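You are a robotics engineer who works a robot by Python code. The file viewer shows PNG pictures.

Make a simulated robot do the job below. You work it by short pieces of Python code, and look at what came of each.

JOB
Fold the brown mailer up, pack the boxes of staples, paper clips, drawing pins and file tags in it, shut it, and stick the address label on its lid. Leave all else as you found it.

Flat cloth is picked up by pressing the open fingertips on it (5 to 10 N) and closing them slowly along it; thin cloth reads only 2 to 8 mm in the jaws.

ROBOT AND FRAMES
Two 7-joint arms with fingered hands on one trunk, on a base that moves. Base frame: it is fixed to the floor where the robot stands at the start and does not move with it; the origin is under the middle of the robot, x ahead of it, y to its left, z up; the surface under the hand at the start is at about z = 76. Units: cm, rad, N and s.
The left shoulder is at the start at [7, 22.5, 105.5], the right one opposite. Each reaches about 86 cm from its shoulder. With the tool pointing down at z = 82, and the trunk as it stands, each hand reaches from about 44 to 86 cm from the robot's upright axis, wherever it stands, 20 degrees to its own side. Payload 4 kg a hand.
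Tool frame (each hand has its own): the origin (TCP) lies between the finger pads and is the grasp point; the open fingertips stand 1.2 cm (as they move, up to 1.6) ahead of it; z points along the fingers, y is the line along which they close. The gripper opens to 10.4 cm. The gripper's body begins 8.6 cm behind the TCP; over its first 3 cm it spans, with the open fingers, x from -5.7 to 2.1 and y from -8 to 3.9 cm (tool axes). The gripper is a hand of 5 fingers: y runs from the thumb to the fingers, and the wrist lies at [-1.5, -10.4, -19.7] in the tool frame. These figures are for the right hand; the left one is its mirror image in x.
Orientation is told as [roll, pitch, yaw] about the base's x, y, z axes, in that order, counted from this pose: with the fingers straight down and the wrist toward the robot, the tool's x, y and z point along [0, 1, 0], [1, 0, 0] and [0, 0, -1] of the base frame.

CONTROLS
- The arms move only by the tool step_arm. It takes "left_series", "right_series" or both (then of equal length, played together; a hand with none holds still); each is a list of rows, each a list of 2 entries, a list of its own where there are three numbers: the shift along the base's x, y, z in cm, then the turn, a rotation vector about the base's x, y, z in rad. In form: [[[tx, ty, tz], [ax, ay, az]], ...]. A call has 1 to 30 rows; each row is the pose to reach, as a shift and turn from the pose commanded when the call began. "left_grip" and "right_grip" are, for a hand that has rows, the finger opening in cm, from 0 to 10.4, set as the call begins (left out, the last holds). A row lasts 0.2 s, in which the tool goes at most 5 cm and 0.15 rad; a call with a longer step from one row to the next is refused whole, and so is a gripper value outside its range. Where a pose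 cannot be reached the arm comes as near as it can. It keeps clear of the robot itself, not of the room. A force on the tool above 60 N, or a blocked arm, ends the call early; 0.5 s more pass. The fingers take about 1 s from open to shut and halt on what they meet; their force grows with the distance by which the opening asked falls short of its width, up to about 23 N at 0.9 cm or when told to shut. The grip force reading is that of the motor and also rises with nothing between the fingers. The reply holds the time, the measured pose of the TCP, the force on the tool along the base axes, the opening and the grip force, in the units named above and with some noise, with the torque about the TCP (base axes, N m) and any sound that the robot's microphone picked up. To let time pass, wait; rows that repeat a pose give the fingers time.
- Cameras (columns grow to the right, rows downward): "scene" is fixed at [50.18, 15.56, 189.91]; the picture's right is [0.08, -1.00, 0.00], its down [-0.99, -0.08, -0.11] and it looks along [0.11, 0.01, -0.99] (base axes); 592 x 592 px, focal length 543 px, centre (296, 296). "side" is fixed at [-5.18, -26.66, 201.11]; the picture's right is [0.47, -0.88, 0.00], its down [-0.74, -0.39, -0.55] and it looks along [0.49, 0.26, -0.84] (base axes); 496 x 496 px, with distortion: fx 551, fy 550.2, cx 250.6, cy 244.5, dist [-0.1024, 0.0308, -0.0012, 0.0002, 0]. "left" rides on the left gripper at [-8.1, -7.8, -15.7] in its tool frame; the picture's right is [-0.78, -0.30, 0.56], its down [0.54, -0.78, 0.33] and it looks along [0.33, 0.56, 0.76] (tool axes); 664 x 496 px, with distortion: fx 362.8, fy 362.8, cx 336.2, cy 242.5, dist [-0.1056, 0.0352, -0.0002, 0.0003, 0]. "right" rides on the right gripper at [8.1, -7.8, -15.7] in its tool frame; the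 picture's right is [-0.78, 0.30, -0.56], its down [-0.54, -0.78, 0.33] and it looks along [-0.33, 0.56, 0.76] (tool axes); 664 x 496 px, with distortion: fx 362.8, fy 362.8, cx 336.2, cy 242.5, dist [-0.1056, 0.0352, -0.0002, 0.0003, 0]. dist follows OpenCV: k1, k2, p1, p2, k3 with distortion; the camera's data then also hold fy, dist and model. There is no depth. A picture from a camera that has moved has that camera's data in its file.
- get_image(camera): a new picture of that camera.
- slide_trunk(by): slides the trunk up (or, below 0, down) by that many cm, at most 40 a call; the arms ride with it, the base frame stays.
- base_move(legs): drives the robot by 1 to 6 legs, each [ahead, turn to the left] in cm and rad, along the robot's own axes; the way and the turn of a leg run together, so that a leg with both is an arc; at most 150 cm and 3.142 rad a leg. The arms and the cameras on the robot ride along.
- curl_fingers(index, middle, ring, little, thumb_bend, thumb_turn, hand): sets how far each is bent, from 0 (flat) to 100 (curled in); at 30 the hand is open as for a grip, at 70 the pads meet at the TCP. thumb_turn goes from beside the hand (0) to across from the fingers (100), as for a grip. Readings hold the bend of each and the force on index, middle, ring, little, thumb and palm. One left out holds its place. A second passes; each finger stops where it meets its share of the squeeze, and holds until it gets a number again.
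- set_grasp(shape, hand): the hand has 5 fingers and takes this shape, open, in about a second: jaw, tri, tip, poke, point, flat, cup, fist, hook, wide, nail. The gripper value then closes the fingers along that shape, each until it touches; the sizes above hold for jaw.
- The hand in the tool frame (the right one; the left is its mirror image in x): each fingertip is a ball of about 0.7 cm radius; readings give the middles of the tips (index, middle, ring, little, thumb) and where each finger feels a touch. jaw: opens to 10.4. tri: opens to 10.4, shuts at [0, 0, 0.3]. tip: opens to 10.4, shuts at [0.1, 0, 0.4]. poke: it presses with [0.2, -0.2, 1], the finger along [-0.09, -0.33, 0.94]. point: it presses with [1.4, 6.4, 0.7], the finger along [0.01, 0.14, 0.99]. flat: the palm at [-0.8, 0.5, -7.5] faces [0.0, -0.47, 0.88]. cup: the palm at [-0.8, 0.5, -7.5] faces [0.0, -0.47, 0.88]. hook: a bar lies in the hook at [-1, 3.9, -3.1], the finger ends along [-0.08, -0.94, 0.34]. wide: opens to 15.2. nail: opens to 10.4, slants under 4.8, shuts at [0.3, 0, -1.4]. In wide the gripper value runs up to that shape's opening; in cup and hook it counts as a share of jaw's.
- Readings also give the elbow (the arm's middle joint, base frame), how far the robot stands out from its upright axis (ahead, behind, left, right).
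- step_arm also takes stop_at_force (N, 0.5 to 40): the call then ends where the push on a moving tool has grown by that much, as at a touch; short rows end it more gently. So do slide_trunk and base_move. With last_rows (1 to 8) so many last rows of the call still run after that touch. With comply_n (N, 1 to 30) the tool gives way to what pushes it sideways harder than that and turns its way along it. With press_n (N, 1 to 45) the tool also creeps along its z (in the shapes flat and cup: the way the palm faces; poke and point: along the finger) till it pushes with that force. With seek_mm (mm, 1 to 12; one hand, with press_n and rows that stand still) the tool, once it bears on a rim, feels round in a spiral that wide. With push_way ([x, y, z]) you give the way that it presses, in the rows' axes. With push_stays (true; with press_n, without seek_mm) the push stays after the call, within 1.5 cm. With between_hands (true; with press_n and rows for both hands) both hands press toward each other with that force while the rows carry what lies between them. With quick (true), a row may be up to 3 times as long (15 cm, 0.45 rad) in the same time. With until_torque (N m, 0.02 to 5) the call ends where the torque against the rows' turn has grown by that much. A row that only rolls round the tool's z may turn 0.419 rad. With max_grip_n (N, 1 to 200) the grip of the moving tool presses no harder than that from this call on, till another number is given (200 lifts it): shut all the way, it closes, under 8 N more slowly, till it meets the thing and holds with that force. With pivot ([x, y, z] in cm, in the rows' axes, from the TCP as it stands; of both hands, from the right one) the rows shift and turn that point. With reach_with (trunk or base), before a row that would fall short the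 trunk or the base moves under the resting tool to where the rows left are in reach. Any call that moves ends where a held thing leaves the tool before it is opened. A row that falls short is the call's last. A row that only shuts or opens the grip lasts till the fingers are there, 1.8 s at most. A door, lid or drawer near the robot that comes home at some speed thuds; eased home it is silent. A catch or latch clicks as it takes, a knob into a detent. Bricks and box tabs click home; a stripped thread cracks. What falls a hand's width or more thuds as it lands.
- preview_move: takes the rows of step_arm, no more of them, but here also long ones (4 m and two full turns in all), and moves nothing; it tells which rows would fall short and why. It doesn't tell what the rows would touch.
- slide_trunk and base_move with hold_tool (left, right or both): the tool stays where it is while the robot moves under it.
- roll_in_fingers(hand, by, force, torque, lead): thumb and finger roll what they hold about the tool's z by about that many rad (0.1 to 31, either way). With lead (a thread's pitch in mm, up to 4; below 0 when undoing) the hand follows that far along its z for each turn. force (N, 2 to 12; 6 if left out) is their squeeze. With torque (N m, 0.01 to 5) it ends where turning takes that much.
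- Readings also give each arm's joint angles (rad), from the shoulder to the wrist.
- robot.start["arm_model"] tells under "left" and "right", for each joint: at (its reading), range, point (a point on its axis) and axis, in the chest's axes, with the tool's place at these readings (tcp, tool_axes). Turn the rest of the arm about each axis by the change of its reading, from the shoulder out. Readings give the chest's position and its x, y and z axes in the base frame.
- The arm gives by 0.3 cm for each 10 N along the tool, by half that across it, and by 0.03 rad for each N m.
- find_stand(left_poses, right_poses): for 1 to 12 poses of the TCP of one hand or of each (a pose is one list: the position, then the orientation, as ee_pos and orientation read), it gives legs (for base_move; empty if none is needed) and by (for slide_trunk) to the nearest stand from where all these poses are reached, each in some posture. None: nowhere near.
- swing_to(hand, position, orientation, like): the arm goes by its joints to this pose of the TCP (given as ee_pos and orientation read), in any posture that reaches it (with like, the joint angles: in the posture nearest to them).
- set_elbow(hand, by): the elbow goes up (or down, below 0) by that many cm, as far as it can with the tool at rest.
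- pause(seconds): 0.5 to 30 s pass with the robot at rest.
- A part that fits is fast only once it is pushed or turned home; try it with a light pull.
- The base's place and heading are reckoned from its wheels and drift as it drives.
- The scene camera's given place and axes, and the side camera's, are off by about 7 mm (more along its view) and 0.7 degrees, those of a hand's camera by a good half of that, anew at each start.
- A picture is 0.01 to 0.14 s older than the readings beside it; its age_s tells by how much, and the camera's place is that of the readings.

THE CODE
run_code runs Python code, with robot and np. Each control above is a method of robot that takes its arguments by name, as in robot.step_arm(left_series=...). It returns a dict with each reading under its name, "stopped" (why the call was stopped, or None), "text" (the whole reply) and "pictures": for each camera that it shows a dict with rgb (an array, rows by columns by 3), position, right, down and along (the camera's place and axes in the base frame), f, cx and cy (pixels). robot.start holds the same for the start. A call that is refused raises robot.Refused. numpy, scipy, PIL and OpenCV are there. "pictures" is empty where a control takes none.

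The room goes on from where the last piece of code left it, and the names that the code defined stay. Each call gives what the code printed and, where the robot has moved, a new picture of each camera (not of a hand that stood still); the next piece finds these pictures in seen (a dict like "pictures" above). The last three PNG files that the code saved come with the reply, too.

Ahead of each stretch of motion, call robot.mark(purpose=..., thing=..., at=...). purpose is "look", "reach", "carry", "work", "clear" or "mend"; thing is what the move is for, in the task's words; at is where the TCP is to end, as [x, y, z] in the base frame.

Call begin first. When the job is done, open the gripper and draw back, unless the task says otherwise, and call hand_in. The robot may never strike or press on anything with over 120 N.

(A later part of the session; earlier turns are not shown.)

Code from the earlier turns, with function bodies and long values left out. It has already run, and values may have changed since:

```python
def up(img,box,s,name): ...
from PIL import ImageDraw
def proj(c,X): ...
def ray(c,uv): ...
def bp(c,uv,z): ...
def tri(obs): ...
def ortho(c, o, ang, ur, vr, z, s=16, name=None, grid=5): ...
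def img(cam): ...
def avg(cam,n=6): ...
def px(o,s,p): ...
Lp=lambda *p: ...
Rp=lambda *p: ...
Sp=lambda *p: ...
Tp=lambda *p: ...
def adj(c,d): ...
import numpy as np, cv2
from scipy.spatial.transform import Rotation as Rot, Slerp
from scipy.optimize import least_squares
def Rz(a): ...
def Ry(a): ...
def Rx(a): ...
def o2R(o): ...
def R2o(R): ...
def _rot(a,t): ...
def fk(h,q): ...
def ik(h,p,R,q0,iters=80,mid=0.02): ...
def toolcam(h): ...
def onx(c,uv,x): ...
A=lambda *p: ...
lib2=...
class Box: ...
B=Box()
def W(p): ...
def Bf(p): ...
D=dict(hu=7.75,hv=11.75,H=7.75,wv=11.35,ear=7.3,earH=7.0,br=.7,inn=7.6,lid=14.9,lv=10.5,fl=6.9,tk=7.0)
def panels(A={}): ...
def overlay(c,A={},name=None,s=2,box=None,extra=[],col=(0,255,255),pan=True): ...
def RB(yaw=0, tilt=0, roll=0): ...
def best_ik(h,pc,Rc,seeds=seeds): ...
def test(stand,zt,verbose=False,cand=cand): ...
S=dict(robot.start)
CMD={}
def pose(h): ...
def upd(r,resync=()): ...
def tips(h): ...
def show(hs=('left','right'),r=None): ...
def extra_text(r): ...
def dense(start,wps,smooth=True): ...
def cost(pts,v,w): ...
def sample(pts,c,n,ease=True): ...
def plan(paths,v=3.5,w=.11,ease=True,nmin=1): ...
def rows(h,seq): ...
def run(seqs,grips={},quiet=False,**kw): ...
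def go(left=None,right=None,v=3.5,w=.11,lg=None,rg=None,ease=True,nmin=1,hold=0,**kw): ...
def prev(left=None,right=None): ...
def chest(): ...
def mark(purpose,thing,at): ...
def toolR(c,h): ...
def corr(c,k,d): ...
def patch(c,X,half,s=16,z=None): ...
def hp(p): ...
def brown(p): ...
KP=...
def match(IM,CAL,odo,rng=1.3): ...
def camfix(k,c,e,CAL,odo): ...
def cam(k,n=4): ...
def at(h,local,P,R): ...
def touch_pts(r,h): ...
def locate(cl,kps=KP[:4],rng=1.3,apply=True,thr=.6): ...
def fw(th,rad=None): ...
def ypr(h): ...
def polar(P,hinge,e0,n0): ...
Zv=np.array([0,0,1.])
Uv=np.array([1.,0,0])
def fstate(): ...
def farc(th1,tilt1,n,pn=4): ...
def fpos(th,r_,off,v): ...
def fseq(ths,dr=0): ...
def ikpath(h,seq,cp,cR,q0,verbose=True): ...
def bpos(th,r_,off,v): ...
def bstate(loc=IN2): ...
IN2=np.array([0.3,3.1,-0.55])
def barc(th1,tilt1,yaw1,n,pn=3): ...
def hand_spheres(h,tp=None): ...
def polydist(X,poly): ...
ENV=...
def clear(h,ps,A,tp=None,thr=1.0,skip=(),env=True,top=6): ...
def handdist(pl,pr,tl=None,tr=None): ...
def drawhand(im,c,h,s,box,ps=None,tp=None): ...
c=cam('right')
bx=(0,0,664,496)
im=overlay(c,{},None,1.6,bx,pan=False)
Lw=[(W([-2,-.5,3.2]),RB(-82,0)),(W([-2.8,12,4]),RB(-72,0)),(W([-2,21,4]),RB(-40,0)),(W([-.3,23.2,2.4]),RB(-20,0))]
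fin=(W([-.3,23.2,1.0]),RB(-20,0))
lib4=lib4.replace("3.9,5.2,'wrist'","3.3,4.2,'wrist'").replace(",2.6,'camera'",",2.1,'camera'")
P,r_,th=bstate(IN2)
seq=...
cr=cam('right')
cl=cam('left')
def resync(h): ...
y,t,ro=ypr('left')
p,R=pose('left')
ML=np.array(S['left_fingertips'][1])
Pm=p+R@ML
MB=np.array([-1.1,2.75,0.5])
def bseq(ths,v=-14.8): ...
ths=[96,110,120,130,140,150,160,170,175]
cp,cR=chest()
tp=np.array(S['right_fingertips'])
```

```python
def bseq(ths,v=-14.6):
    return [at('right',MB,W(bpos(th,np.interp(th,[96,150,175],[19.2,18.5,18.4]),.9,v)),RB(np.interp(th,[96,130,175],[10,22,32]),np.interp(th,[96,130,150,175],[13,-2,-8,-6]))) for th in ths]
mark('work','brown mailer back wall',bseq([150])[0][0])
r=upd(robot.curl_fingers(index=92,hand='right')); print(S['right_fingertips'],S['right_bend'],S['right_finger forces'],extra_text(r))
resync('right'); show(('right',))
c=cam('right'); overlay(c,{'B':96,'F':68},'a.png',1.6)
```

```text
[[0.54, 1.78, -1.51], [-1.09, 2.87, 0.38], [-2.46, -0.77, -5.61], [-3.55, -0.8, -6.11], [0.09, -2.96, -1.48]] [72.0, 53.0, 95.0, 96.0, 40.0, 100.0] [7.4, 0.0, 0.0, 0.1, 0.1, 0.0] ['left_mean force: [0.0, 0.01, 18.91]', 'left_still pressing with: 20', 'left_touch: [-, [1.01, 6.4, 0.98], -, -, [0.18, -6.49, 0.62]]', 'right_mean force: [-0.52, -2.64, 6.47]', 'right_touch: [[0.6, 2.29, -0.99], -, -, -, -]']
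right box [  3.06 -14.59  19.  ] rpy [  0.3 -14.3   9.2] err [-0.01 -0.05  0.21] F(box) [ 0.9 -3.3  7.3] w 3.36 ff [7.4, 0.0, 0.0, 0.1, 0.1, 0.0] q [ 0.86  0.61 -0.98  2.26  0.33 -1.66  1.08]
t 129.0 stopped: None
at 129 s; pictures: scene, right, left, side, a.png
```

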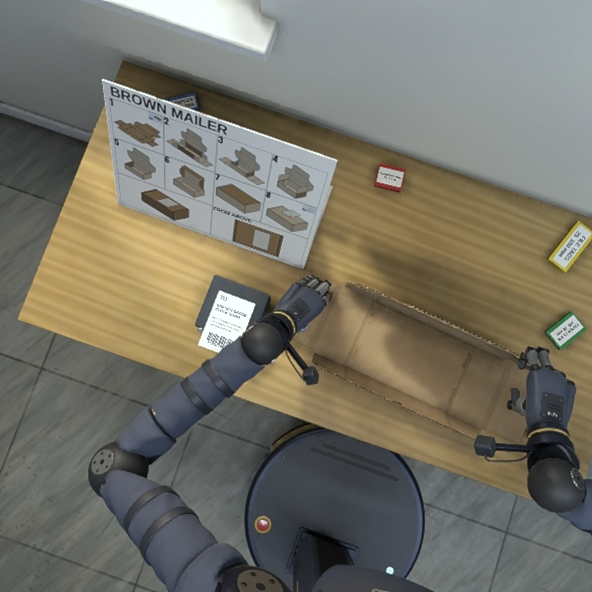

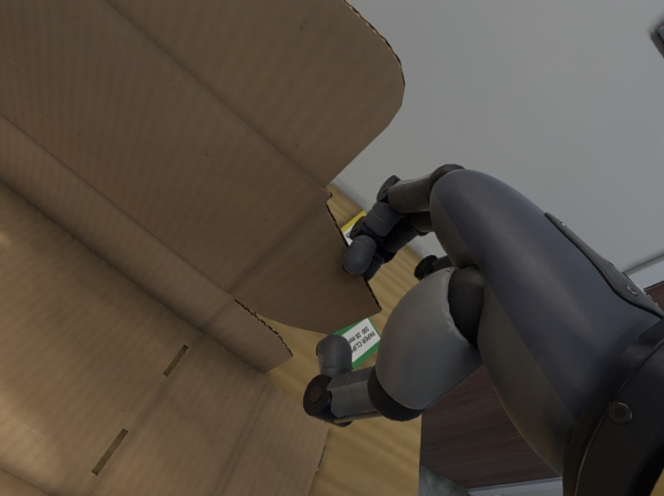

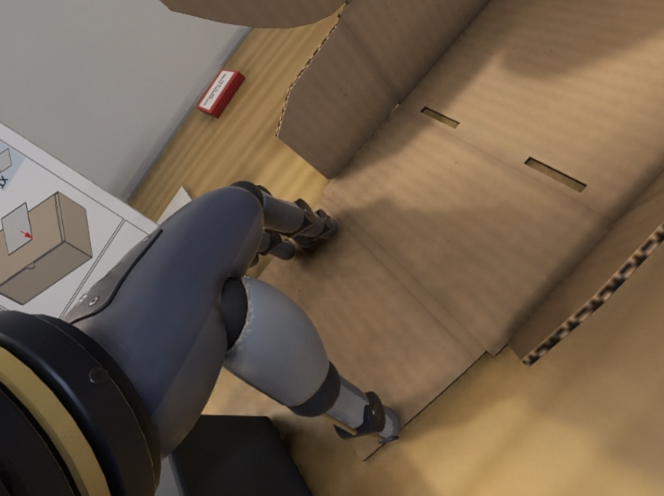

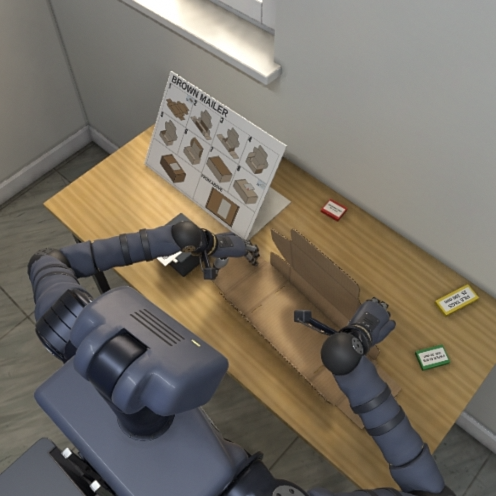

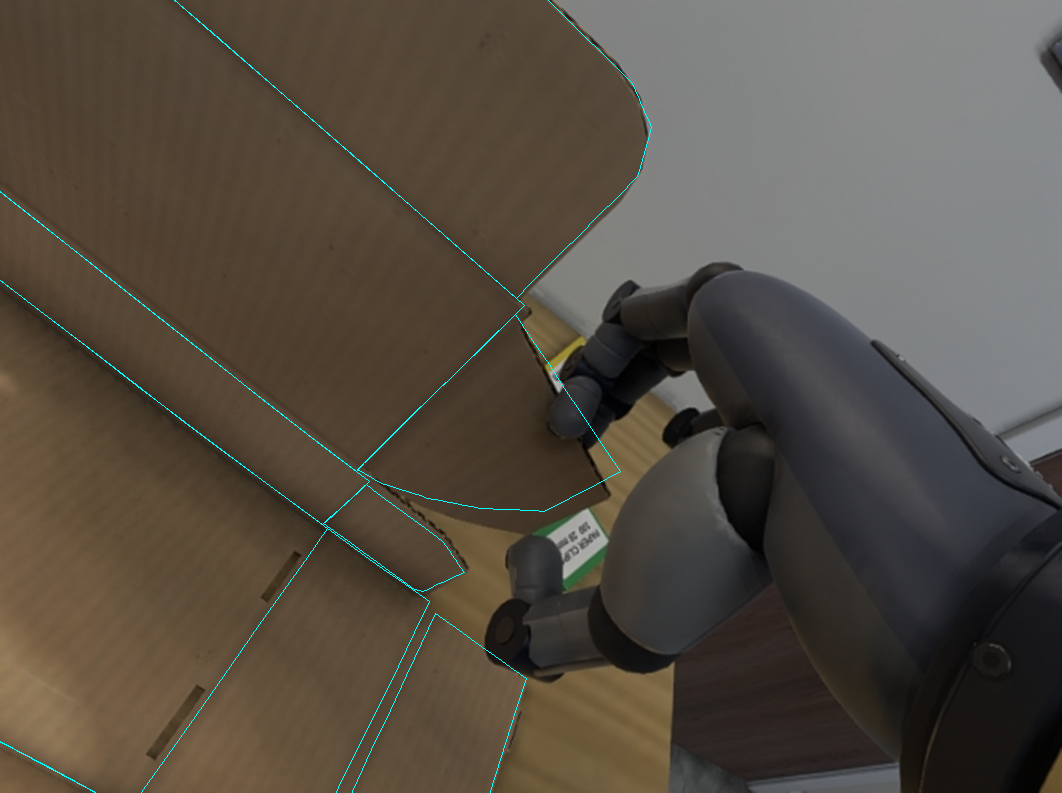

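```python
print(polar(Bf(tips('right')[1]),np.array([7.7,0,-.1]),Uv,Zv),Bf(tips('right')[1]))
r=run({'right':bseq([98,100,103,107,111,115,119,122,125],v=-15.0)})
show(); print(S['right_fingertips'],S['right_bend'])
c=cam('right'); overlay(c,{'B':125,'F':68},'a.png',1.6)
c=cam('left'); overlay(c,{'B':125,'F':68},'b.png',1.6)
```

```text
(np.float64(19.500351824473935), np.float64(94.77554477382103)) [  6.0765468  -15.20315206  19.33265605]
  > ['left_still pressing with: 20', 'left_touch: [-, [0.99, 6.01, 1.17], -, -, [0.13, -6.48, 0.62]]', 'right_touch: [-, [-0.73, 2.62, 1.32], -, -, -]', "right joints allow a turn about the tool's z of: [0.349, -4.189]"]
left box [-0.95 23.12  0.95] rpy [  0.   -2.2 -19. ] err [-0.05  0.09  0.14] F(box) [-4.6  0.9 20.5] w 9.57 ff [0.1, 12.2, 0.0, 0.0, 8.8, 0.0] q [ 0.24  0.96 -0.52  1.88  0.84 -0.88  0.17]
right box [ -5.34 -14.57  16.49] rpy [-0.1 -0.3 20.4] err [-0.02  0.35  0.16] F(box) [ 1.5 -1.4  1. ] w 1.13 ff [0.0, 0.8, 0.0, 0.0, 0.0, 0.0] q [ 0.82  0.64 -0.96  2.38  0.6  -1.74  1.  ]
t 134.1 stopped: None
[[0.6, -0.39, -1.32], [-1.16, 2.82, 0.51], [-2.46, -0.77, -5.61], [-3.55, -0.8, -6.11], [0.09, -2.96, -1.48]] [78.0, 54.0, 95.0, 96.0, 40.0, 100.0]
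at 136 s; pictures: scene, right, side, a.png, b.png
```

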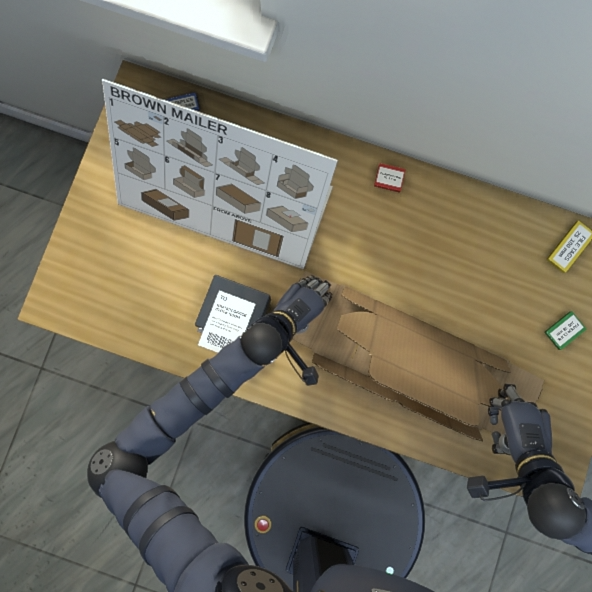

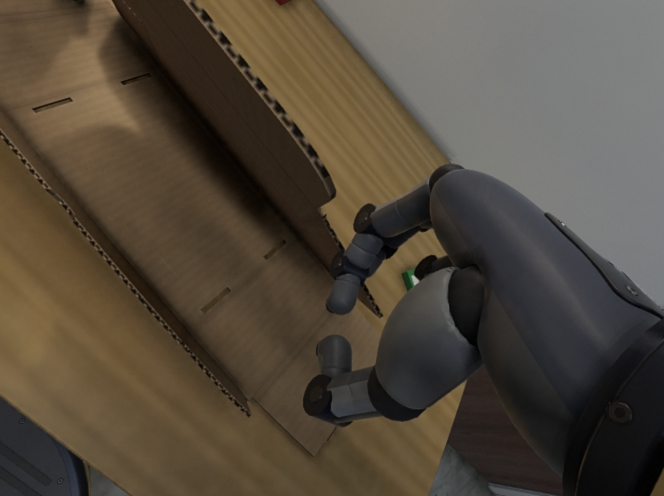

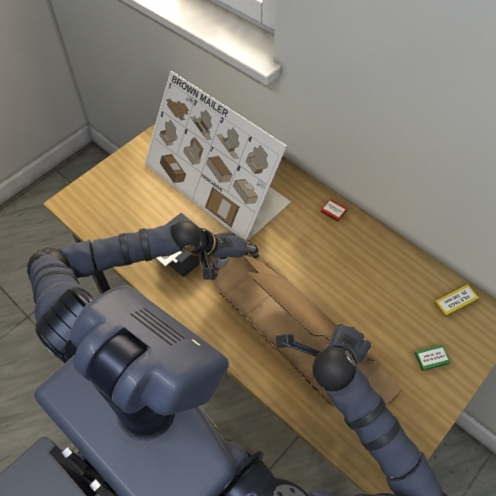

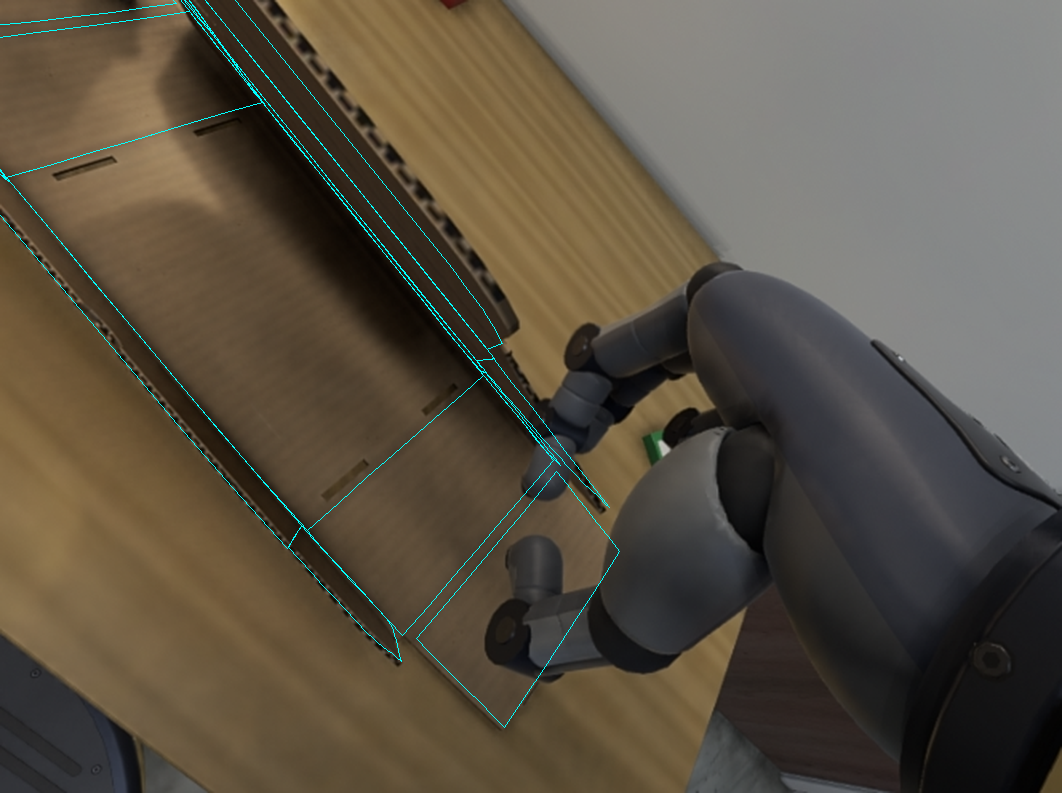

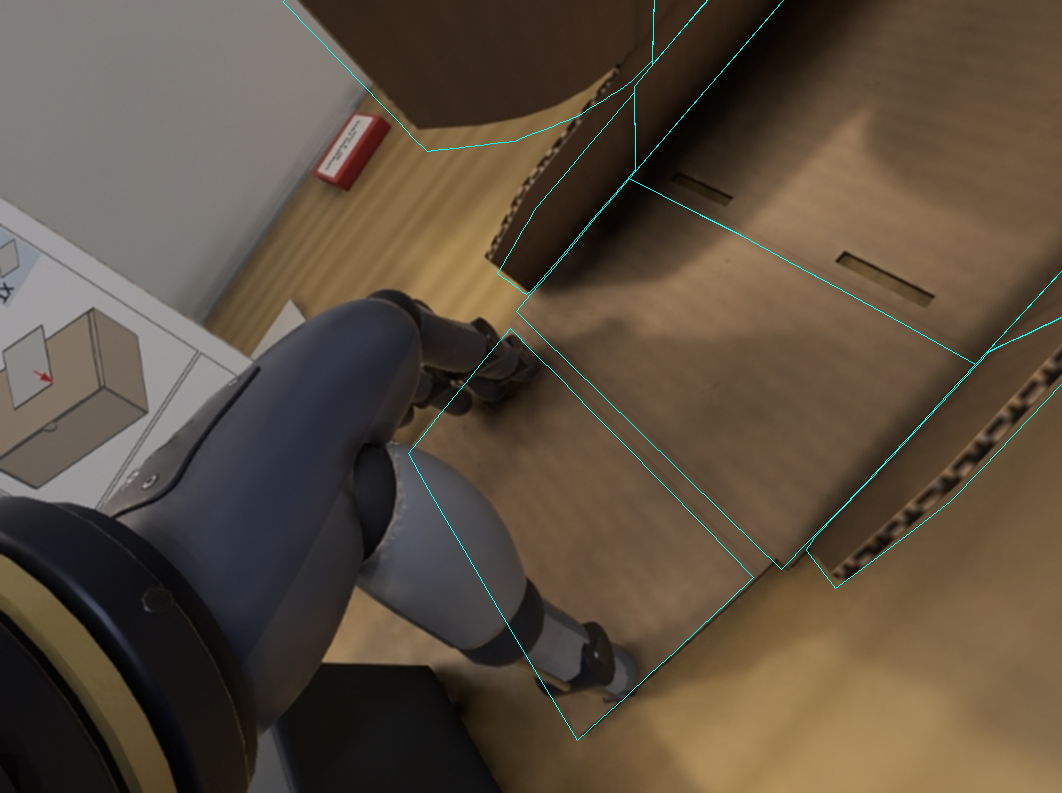

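```python
CMD['right']=pose('right')
def bs(th,v): return bseq([th],v)[0]
mark('work','brown mailer back wall',bs(174,-13.3)[0])
r=run({'right':[bs(t,v) for t,v in[(128,-14.6),(133,-14.3),(139,-14),(145,-13.7),(150,-13.5),(155,-13.3)]]})
show(('right',))
r=run({'right':[bs(t,-13.3) for t in(158,160,162,164,166,168,170,172,174)]},stop_at_force=5)
show(); print(S['right_fingertips'],S['right_bend']); print(polar(Bf(tips('right')[1]),np.array([7.7,0,-.1]),Uv,Zv),Bf(tips('right')[1]))
c=cam('right'); overlay(c,{'B':170,'F':35},'a.png',1.6)
c=cam('left'); overlay(c,{'B':170,'F':35},'b.png',1.6)
```

```text
> ['left_still pressing with: 20', 'left_touch: [-, [1.02, 6.19, 1.1], -, -, [0.09, -6.51, 0.75]]', 'right_touch: [-, [-0.8, 2.72, 1.26], -, -, -]', "right joints allow a turn about the tool's z of: [1.571, -4.189]"]
right box [-11.35 -13.76   9.48] rpy [-0.1  7.7 27.5] err [ 0.18 -0.2   0.1 ] F(box) [1.5 0.9 2.5] w 0.62 ff [0.0, 2.0, 0.0, 0.0, 0.0, 0.0] q [ 0.7   0.65 -1.1   2.4   0.55 -1.68  0.97]
t 137.3 stopped: None
  > ['left_still pressing with: 20', 'left_touch: [-, [0.97, 6.21, 1.11], -, -, [0.15, -6.52, 0.7]]', 'right_touch: [-, [-0.97, 2.56, 1.02], -, -, -]', "right joints allow a turn about the tool's z of: [0.524, -4.189]", "stopped in row 8 (right hand): the force on the tool changed by as much as was asked; the commanded pose now lies on the row's line, as far along as the tool got"]
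left box [-0.89 23.18  0.85] rpy [ -0.1  -2.  -19.1] err [0.01 0.15 0.04] F(box) [-4.1  1.1 20.8] w 9.44 ff [0.0, 10.5, 0.0, 0.1, 10.4, 0.0] q [ 0.24  0.96 -0.53  1.88  0.84 -0.89  0.17]
right box [-12.98 -13.58   5.28] rpy [-0.4  6.4 30.7] err [0. 0. 0.] F(box) [0.1 0.  2.9] w 0.62 ff [0.1, 3.3, 0.1, 0.0, 0.1, 0.0] q [ 0.6   0.69 -1.18  2.39  0.4  -1.55  0.94]
t 139.9 stopped: stopped in row 8 (right hand): the force on the tool changed by as much as was asked; the commanded pose now lies on the row's line, as far along as the tool got
[[0.42, -0.89, -1.42], [-1.29, 2.77, 0.28], [-2.46, -0.77, -5.61], [-3.55, -0.8, -6.11], [0.09, -2.96, -1.48]] [79.0, 54.0, 95.0, 96.0, 40.0, 100.0]
(np.float64(18.32219436343847), np.float64(164.80887355770423)) [ -9.98196355 -13.3038365    4.70114269]
at 141 s; pictures: scene, right, side, a.png, b.png
```

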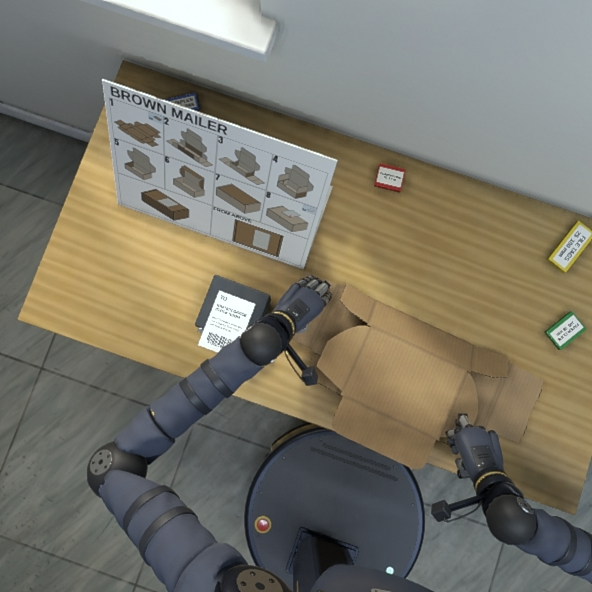

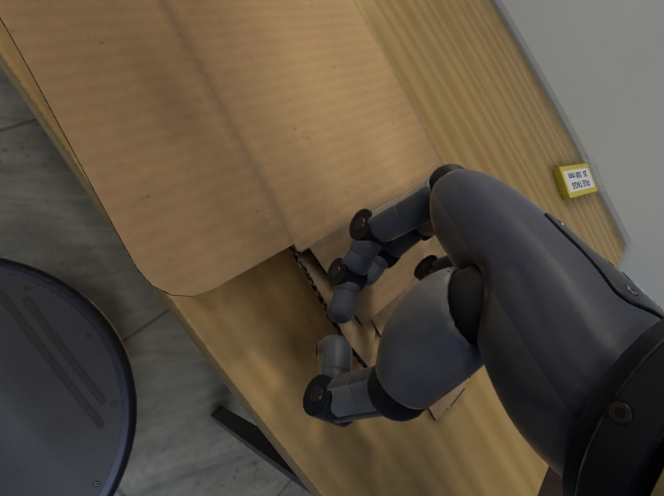

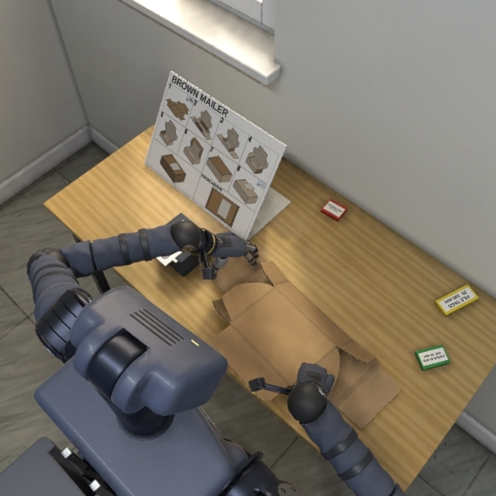

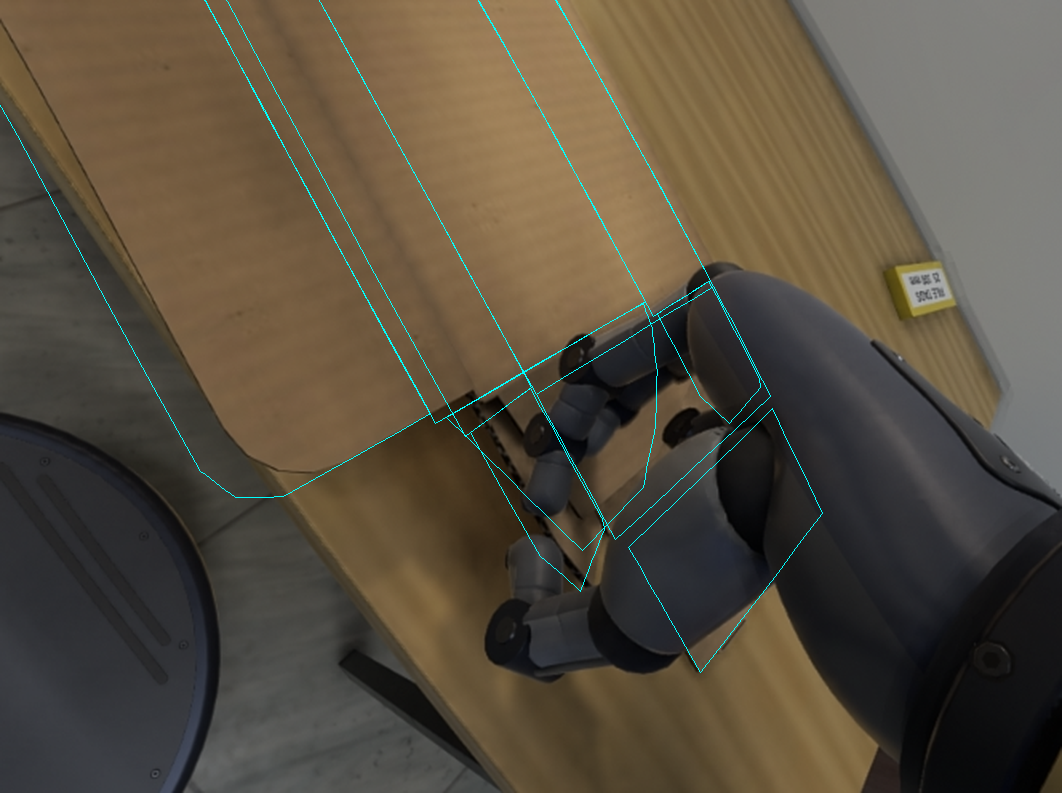

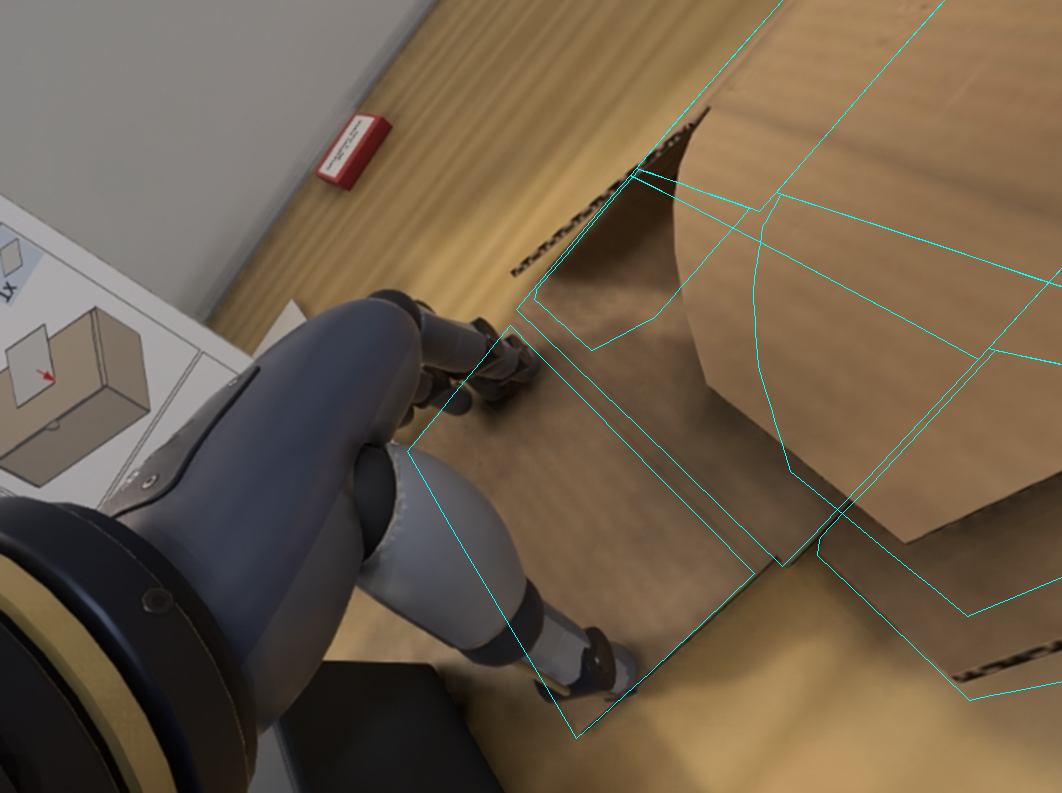

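```python
lib2b=lib2[lib2.index('def panels'):].replace("[(0,.25),(1.3,.6),(3.3,2.1),(5.2,4.2),(D['fl'],7.1),(D['fl'],11.9),(0,14.3)]","[(0,.15),(1.4,.35),(3.3,1.65),(5.2,3.7),(D['fl'],6.6),(D['fl'],11.75),(0,14.15)]").replace("(D['ear'],5.9),(4.9,7.25),(0,7.25)","(D['ear'],5.9),(4.9,7.35),(0,7.4)")
exec(lib2b); D.update(lv=10.55,lid=14.75,fl=6.9)
def fit(obs,A,free,posefree=False,apply=True,prior=None):
    o0,a0=B.o.copy(),B.a
    def setx(x):
        A2=dict(A); A2.update({k:x[i] for i,k in enumerate(free)})
        if posefree: B.o=o0+Rz(a0)@[x[-3],x[-2],0]; B.a=a0+x[-1]
        return A2
    def f(x):
        P=panels(setx(x)); r=[]
        for c,uv,pn,i in obs:
            uv=np.array(uv,float)
            if isinstance(i,tuple):
                a,b=W(P[pn][i[0]]),W(P[pn][i[1]]); d=ray(c,uv); n=np.cross(b-a,d); n/=np.linalg.norm(n); r.append((a-c['position'])@n/.1)
            else:
                X=W(P[pn][i]); r+=list((proj(c,X)-uv)*((X-c['position'])@c['along'])/c['f']/.1)
        r+=[(x[i]-A.get(k,0))/60 for i,k in enumerate(free)]
        if posefree: r+=[x[-3]/3,x[-2]/3,x[-1]/8]
        return np.array(r)
    s=least_squares(f,np.r_[[A.get(k,0.) for k in free],[0,0,0] if posefree else []],loss='soft_l1')
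    rr=f(s.x); A2=setx(s.x); print({k:round(float(A2[k]),1) for k in free},'pose',np.round(s.x[-3:],2) if posefree else '', 'res(mm)',np.round(rr[:len(rr)-len(free)-3*posefree],1))
    if not apply: B.o,B.a=o0,a0
    return A2
cr=cam('right');cl=cam('left');cs_=cam('scene')
k=lambda x,y,s=1.6:(x/s,y/s)
obs=[(cl,k(708,108),'lid',1),(cl,k(708,385),'fL',4),(cl,k(906,543),'fL',5),(cl,k(512,273),'BL',3),(cl,k(955,680),'FL',3),(cr,k(480,402),'lid',3),(cr,k(100,200),'tk',(3,4)),(cr,k(562,545),'FR',(4,5)),(cr,k(580,505),'fR',(5,6))]
AA=fit(obs,{'B':135,'lid':45,'F':40,'fR':20},['B','lid','F','fR','tk'])
overlay(cr,AA,'a.png',1.6); overlay(cl,AA,'b.png',1.6); overlay(cs_,AA,'c.png',4.5,(280,260,560,490))
```

```text
{'B': 141.5, 'lid': 38.4, 'F': 41.9, 'fR': 18.5, 'tk': 7.4} pose  res(mm) [-1.1  0.1 -1.   2.9 -2.9  1.5  7.7  9.7 -1.3 -0.2 -0.5 -1.4 -2.   0.5
  0. ]
at 148 s; pictures: a.png, b.png, c.png
```

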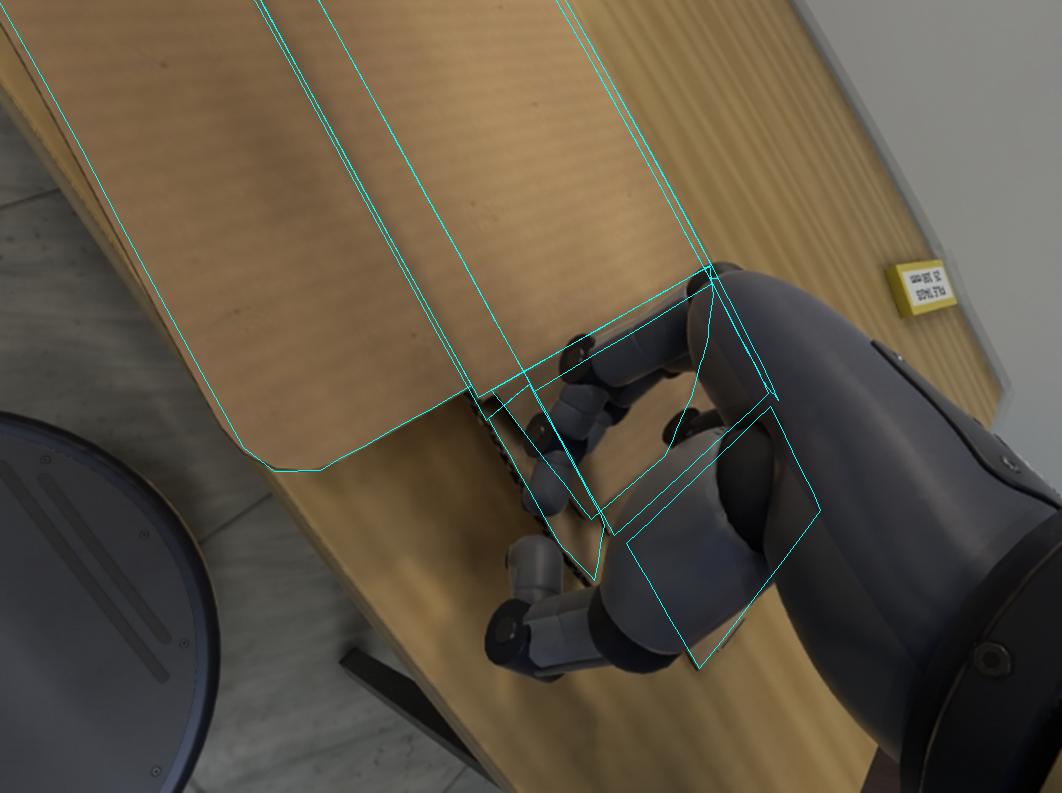

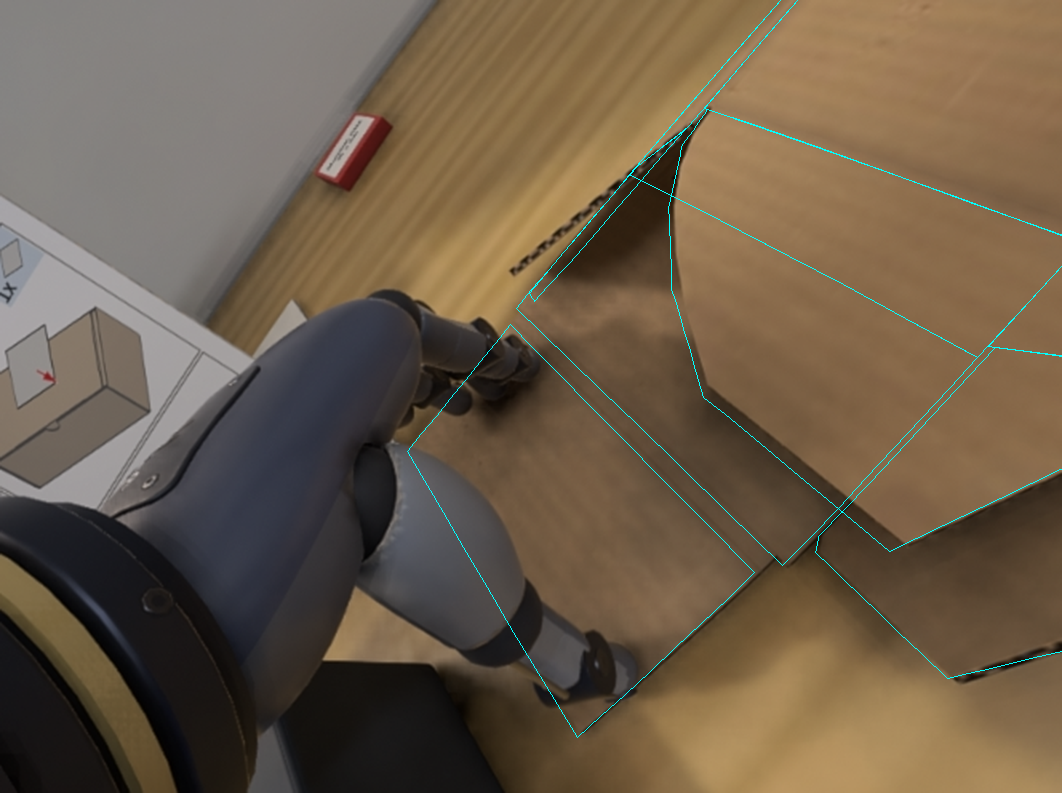

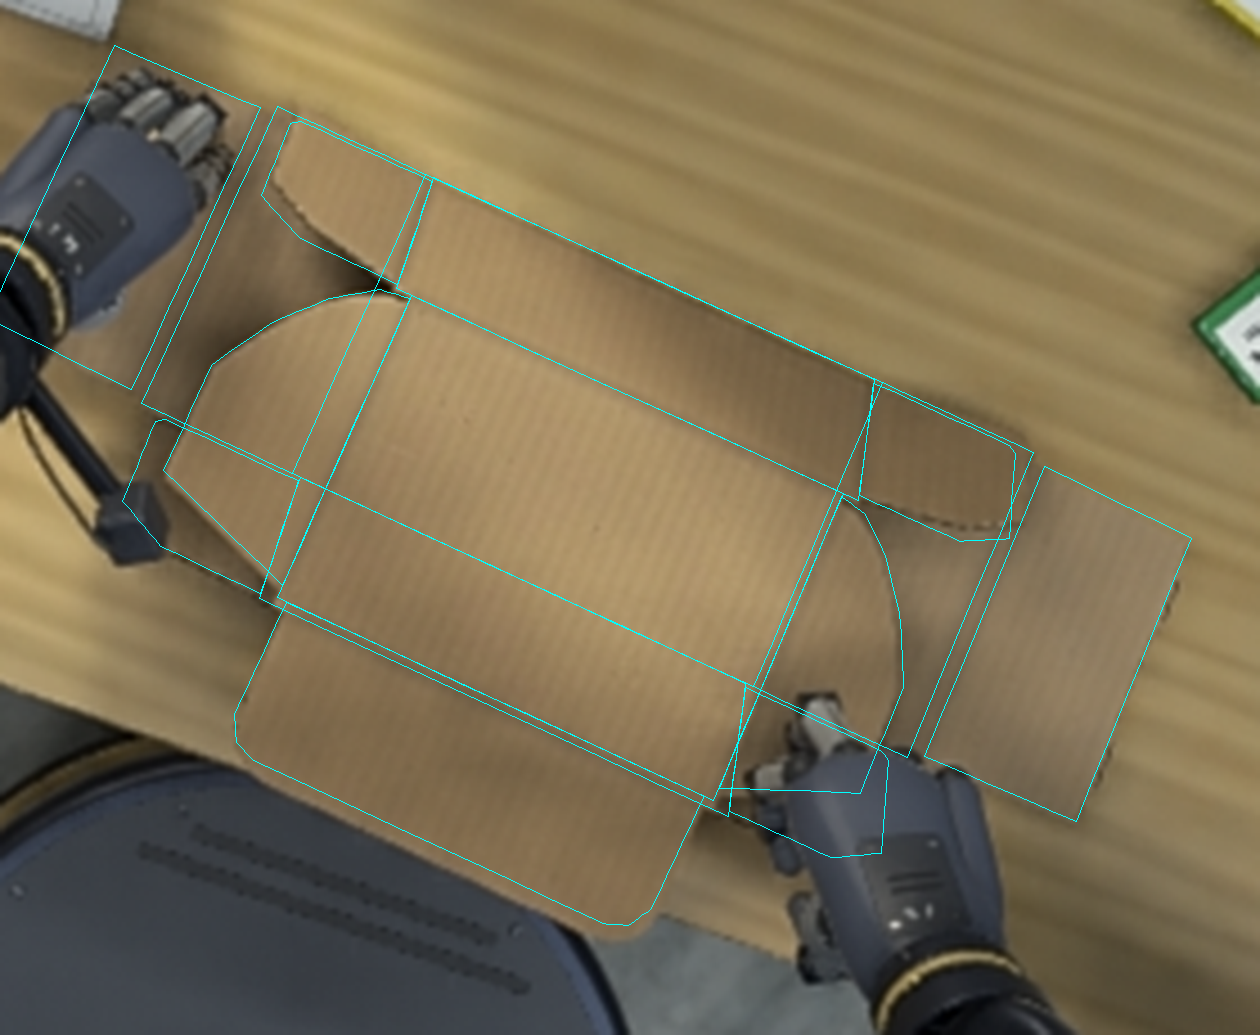

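```python
resync('right')
Rr=RB(28,-7)
wp=[at('right',MB,W(p),Rr) for p in[(-6.5,-12.2,5.0),(-3,-9.3,5.45),(1.0,-7.5,5.3)]]
mark('work','brown mailer back wall',at('right',MB,W([1.7,-7.5,2.3]),Rr)[0])
r=go(right=wp,v=1.4)
show(('right',)); print(Bf(tips('right')[1]))
seq=[at('right',MB,W([np.interp(z,[3.5,5.3],[1.7,1.0]),-7.5,z]),Rr) for z in np.arange(4.9,2.9,-.4)]
r=run({'right':seq},stop_at_force=8)
show(); print(Bf(tips('right')[1]))
cr=cam('right');cl=cam('left');cs_=cam('scene')
AA={'B':160,'lid':0,'F':55}
overlay(cr,AA,'a.png',1.6); overlay(cl,AA,'b.png',1.6)
```

```text
> ['left_still pressing with: 20', 'left_touch: [-, [1.0, 6.17, 1.08], -, -, [0.05, -6.47, 0.66]]', 'right_touch: [-, [-0.91, 2.37, 1.19], -, -, -]', "right joints allow a turn about the tool's z of: [2.094, -3.665]"]
right box [-1.94 -7.78  6.65] rpy [ 0.2  6.9 28.4] err [-0.07 -0.    0.52] F(box) [-0.6 -0.7  4.1] w 0.62 ff [0.1, 3.9, 0.1, 0.0, 0.0, 0.1] q [ 0.78  0.45 -1.1   1.98  0.55 -1.51  0.81]
t 150.1 stopped: None
[ 1.00698508 -7.82487036  6.07393601]
  > ['left_still pressing with: 20', 'left_touch: [-, [1.02, 6.09, 1.1], -, -, [-0.06, -6.47, 0.66]]', 'right_touch: [-, [-1.02, 2.47, 1.27], -, -, -]', "right joints allow a turn about the tool's z of: [2.094, -3.665]", "stopped in row 4 (right hand): the force on the tool changed by as much as was asked; the commanded pose now lies on the row's line, as far along as the tool got"]
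left box [-0.88 23.23  0.84] rpy [ -0.1  -1.8 -19.3] err [0.01 0.2  0.03] F(box) [-3.3  2.  20. ] w 9.29 ff [0.0, 10.4, 0.0, 0.0, 10.0, 0.0] q [ 0.25  0.96 -0.53  1.88  0.84 -0.89  0.16]
right box [-1.3  -7.56  6.54] rpy [ 0.4  5.9 28.6] err [0. 0. 0.] F(box) [-0.6 -1.   3.7] w 0.62 ff [0.1, 3.6, 0.0, 0.0, 0.0, 0.1] q [ 0.79  0.46 -1.11  1.97  0.54 -1.48  0.81]
t 151.4 stopped: stopped in row 4 (right hand): the force on the tool changed by as much as was asked; the commanded pose now lies on the row's line, as far along as the tool got
[ 1.56749029 -7.54017721  5.84749631]
at 154 s; pictures: scene, right, side, a.png, b.png
```

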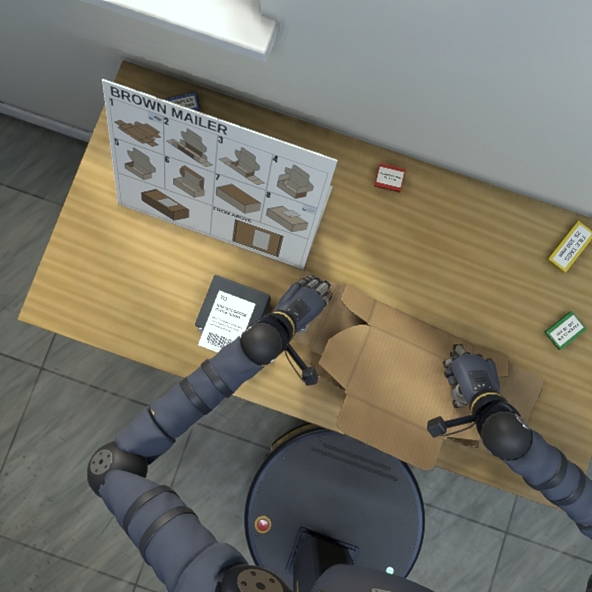

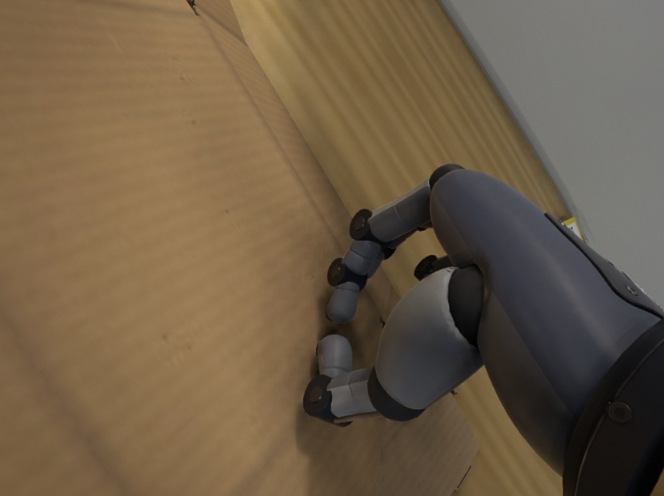

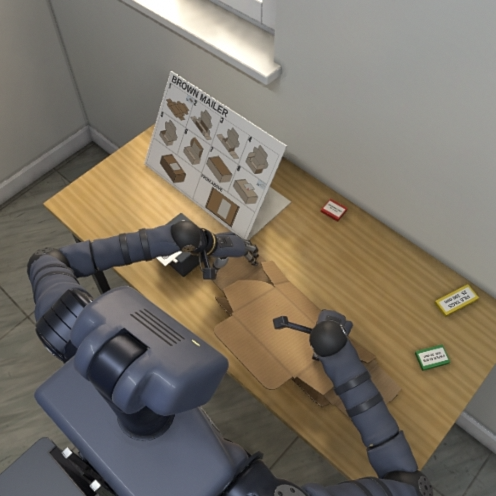

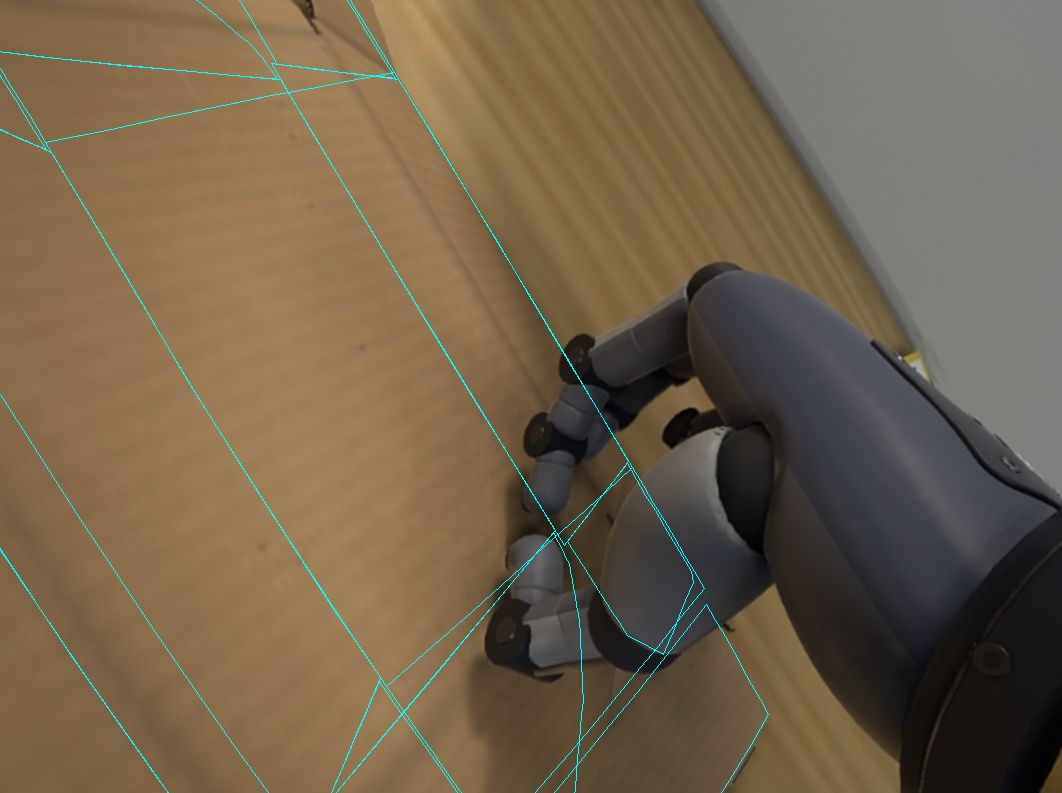

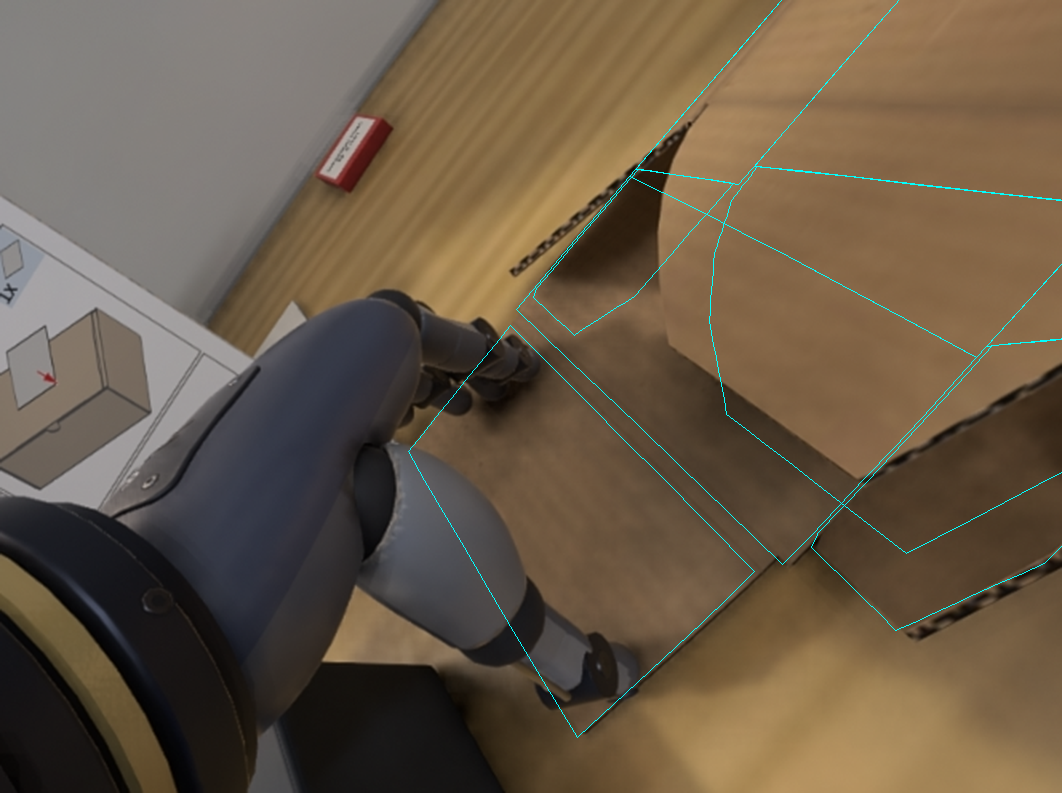

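```python
CMD['right']=pose('right')
def pol(a,r_,v): return np.array([7.7+r_*np.cos(np.radians(a)),v,r_*np.sin(np.radians(a))])
wp=[at('right',MB,W(p),RB(y,t)) for p,y,t in[((-2.3,-11.6,7.2),28,-8),((-4.6,-13.8,9.6),28,-9),(pol(132,18,-14.3),25,-7),(pol(122,18.2,-14.5),22,-3),(pol(110,18.4,-14.6),18,3),(pol(98,18.6,-14.7),14,8),(pol(88,18.7,-14.8),12,10)]]
mark('clear','brown mailer back wall',wp[-1][0])
prev(right=wp)
r=go(right=wp,v=1.7)
show(); print(Bf(tips('right')[1]))
cr=cam('right');cl=cam('left');cs_=cam('scene')
AA={'B':78,'lid':20,'F':65}
overlay(cr,AA,'a.png',1.6); overlay(cl,AA,'b.png',1.6)
```

```text
preview: every row is in reach
right fingertips at the last pose, as now bent (base frame): [[51.0, -24.8, 95.9], [54.8, -26.7, 95.0], [50.1, -27.6, 100.0], [49.7, -28.6, 100.5], [48.9, -24.8, 95.6]]
  > ['left_still pressing with: 20', 'left_touch: [-, [0.97, 6.23, 1.13], -, -, [0.03, -6.52, 0.7]]', "right joints allow a turn about the tool's z of: [0.524, -4.014]"]
left box [-0.93 23.29  0.91] rpy [ -0.1  -1.9 -19.2] err [-0.03  0.26  0.1 ] F(box) [-2.   1.3 21.1] w 9.35 ff [0.0, 10.6, 0.0, 0.1, 10.1, 0.0] q [ 0.25  0.96 -0.53  1.88  0.84 -0.89  0.17]
right box [  5.42 -14.55  18.6 ] rpy [-0.2 -9.7 11.8] err [ 0.03 -0.25 -0.1 ] F(box) [ 0.2 -0.2  2.2] w 0.0 ff [0.0, 0.0, 0.0, 0.0, 0.1, 0.0] q [ 0.89  0.6  -0.94  2.14  0.45 -1.6   0.97]
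t 158.2 stopped: None
[  8.39269125 -15.04525349  18.69790752]
at 160 s; pictures: scene, right, side, a.png, b.png
```

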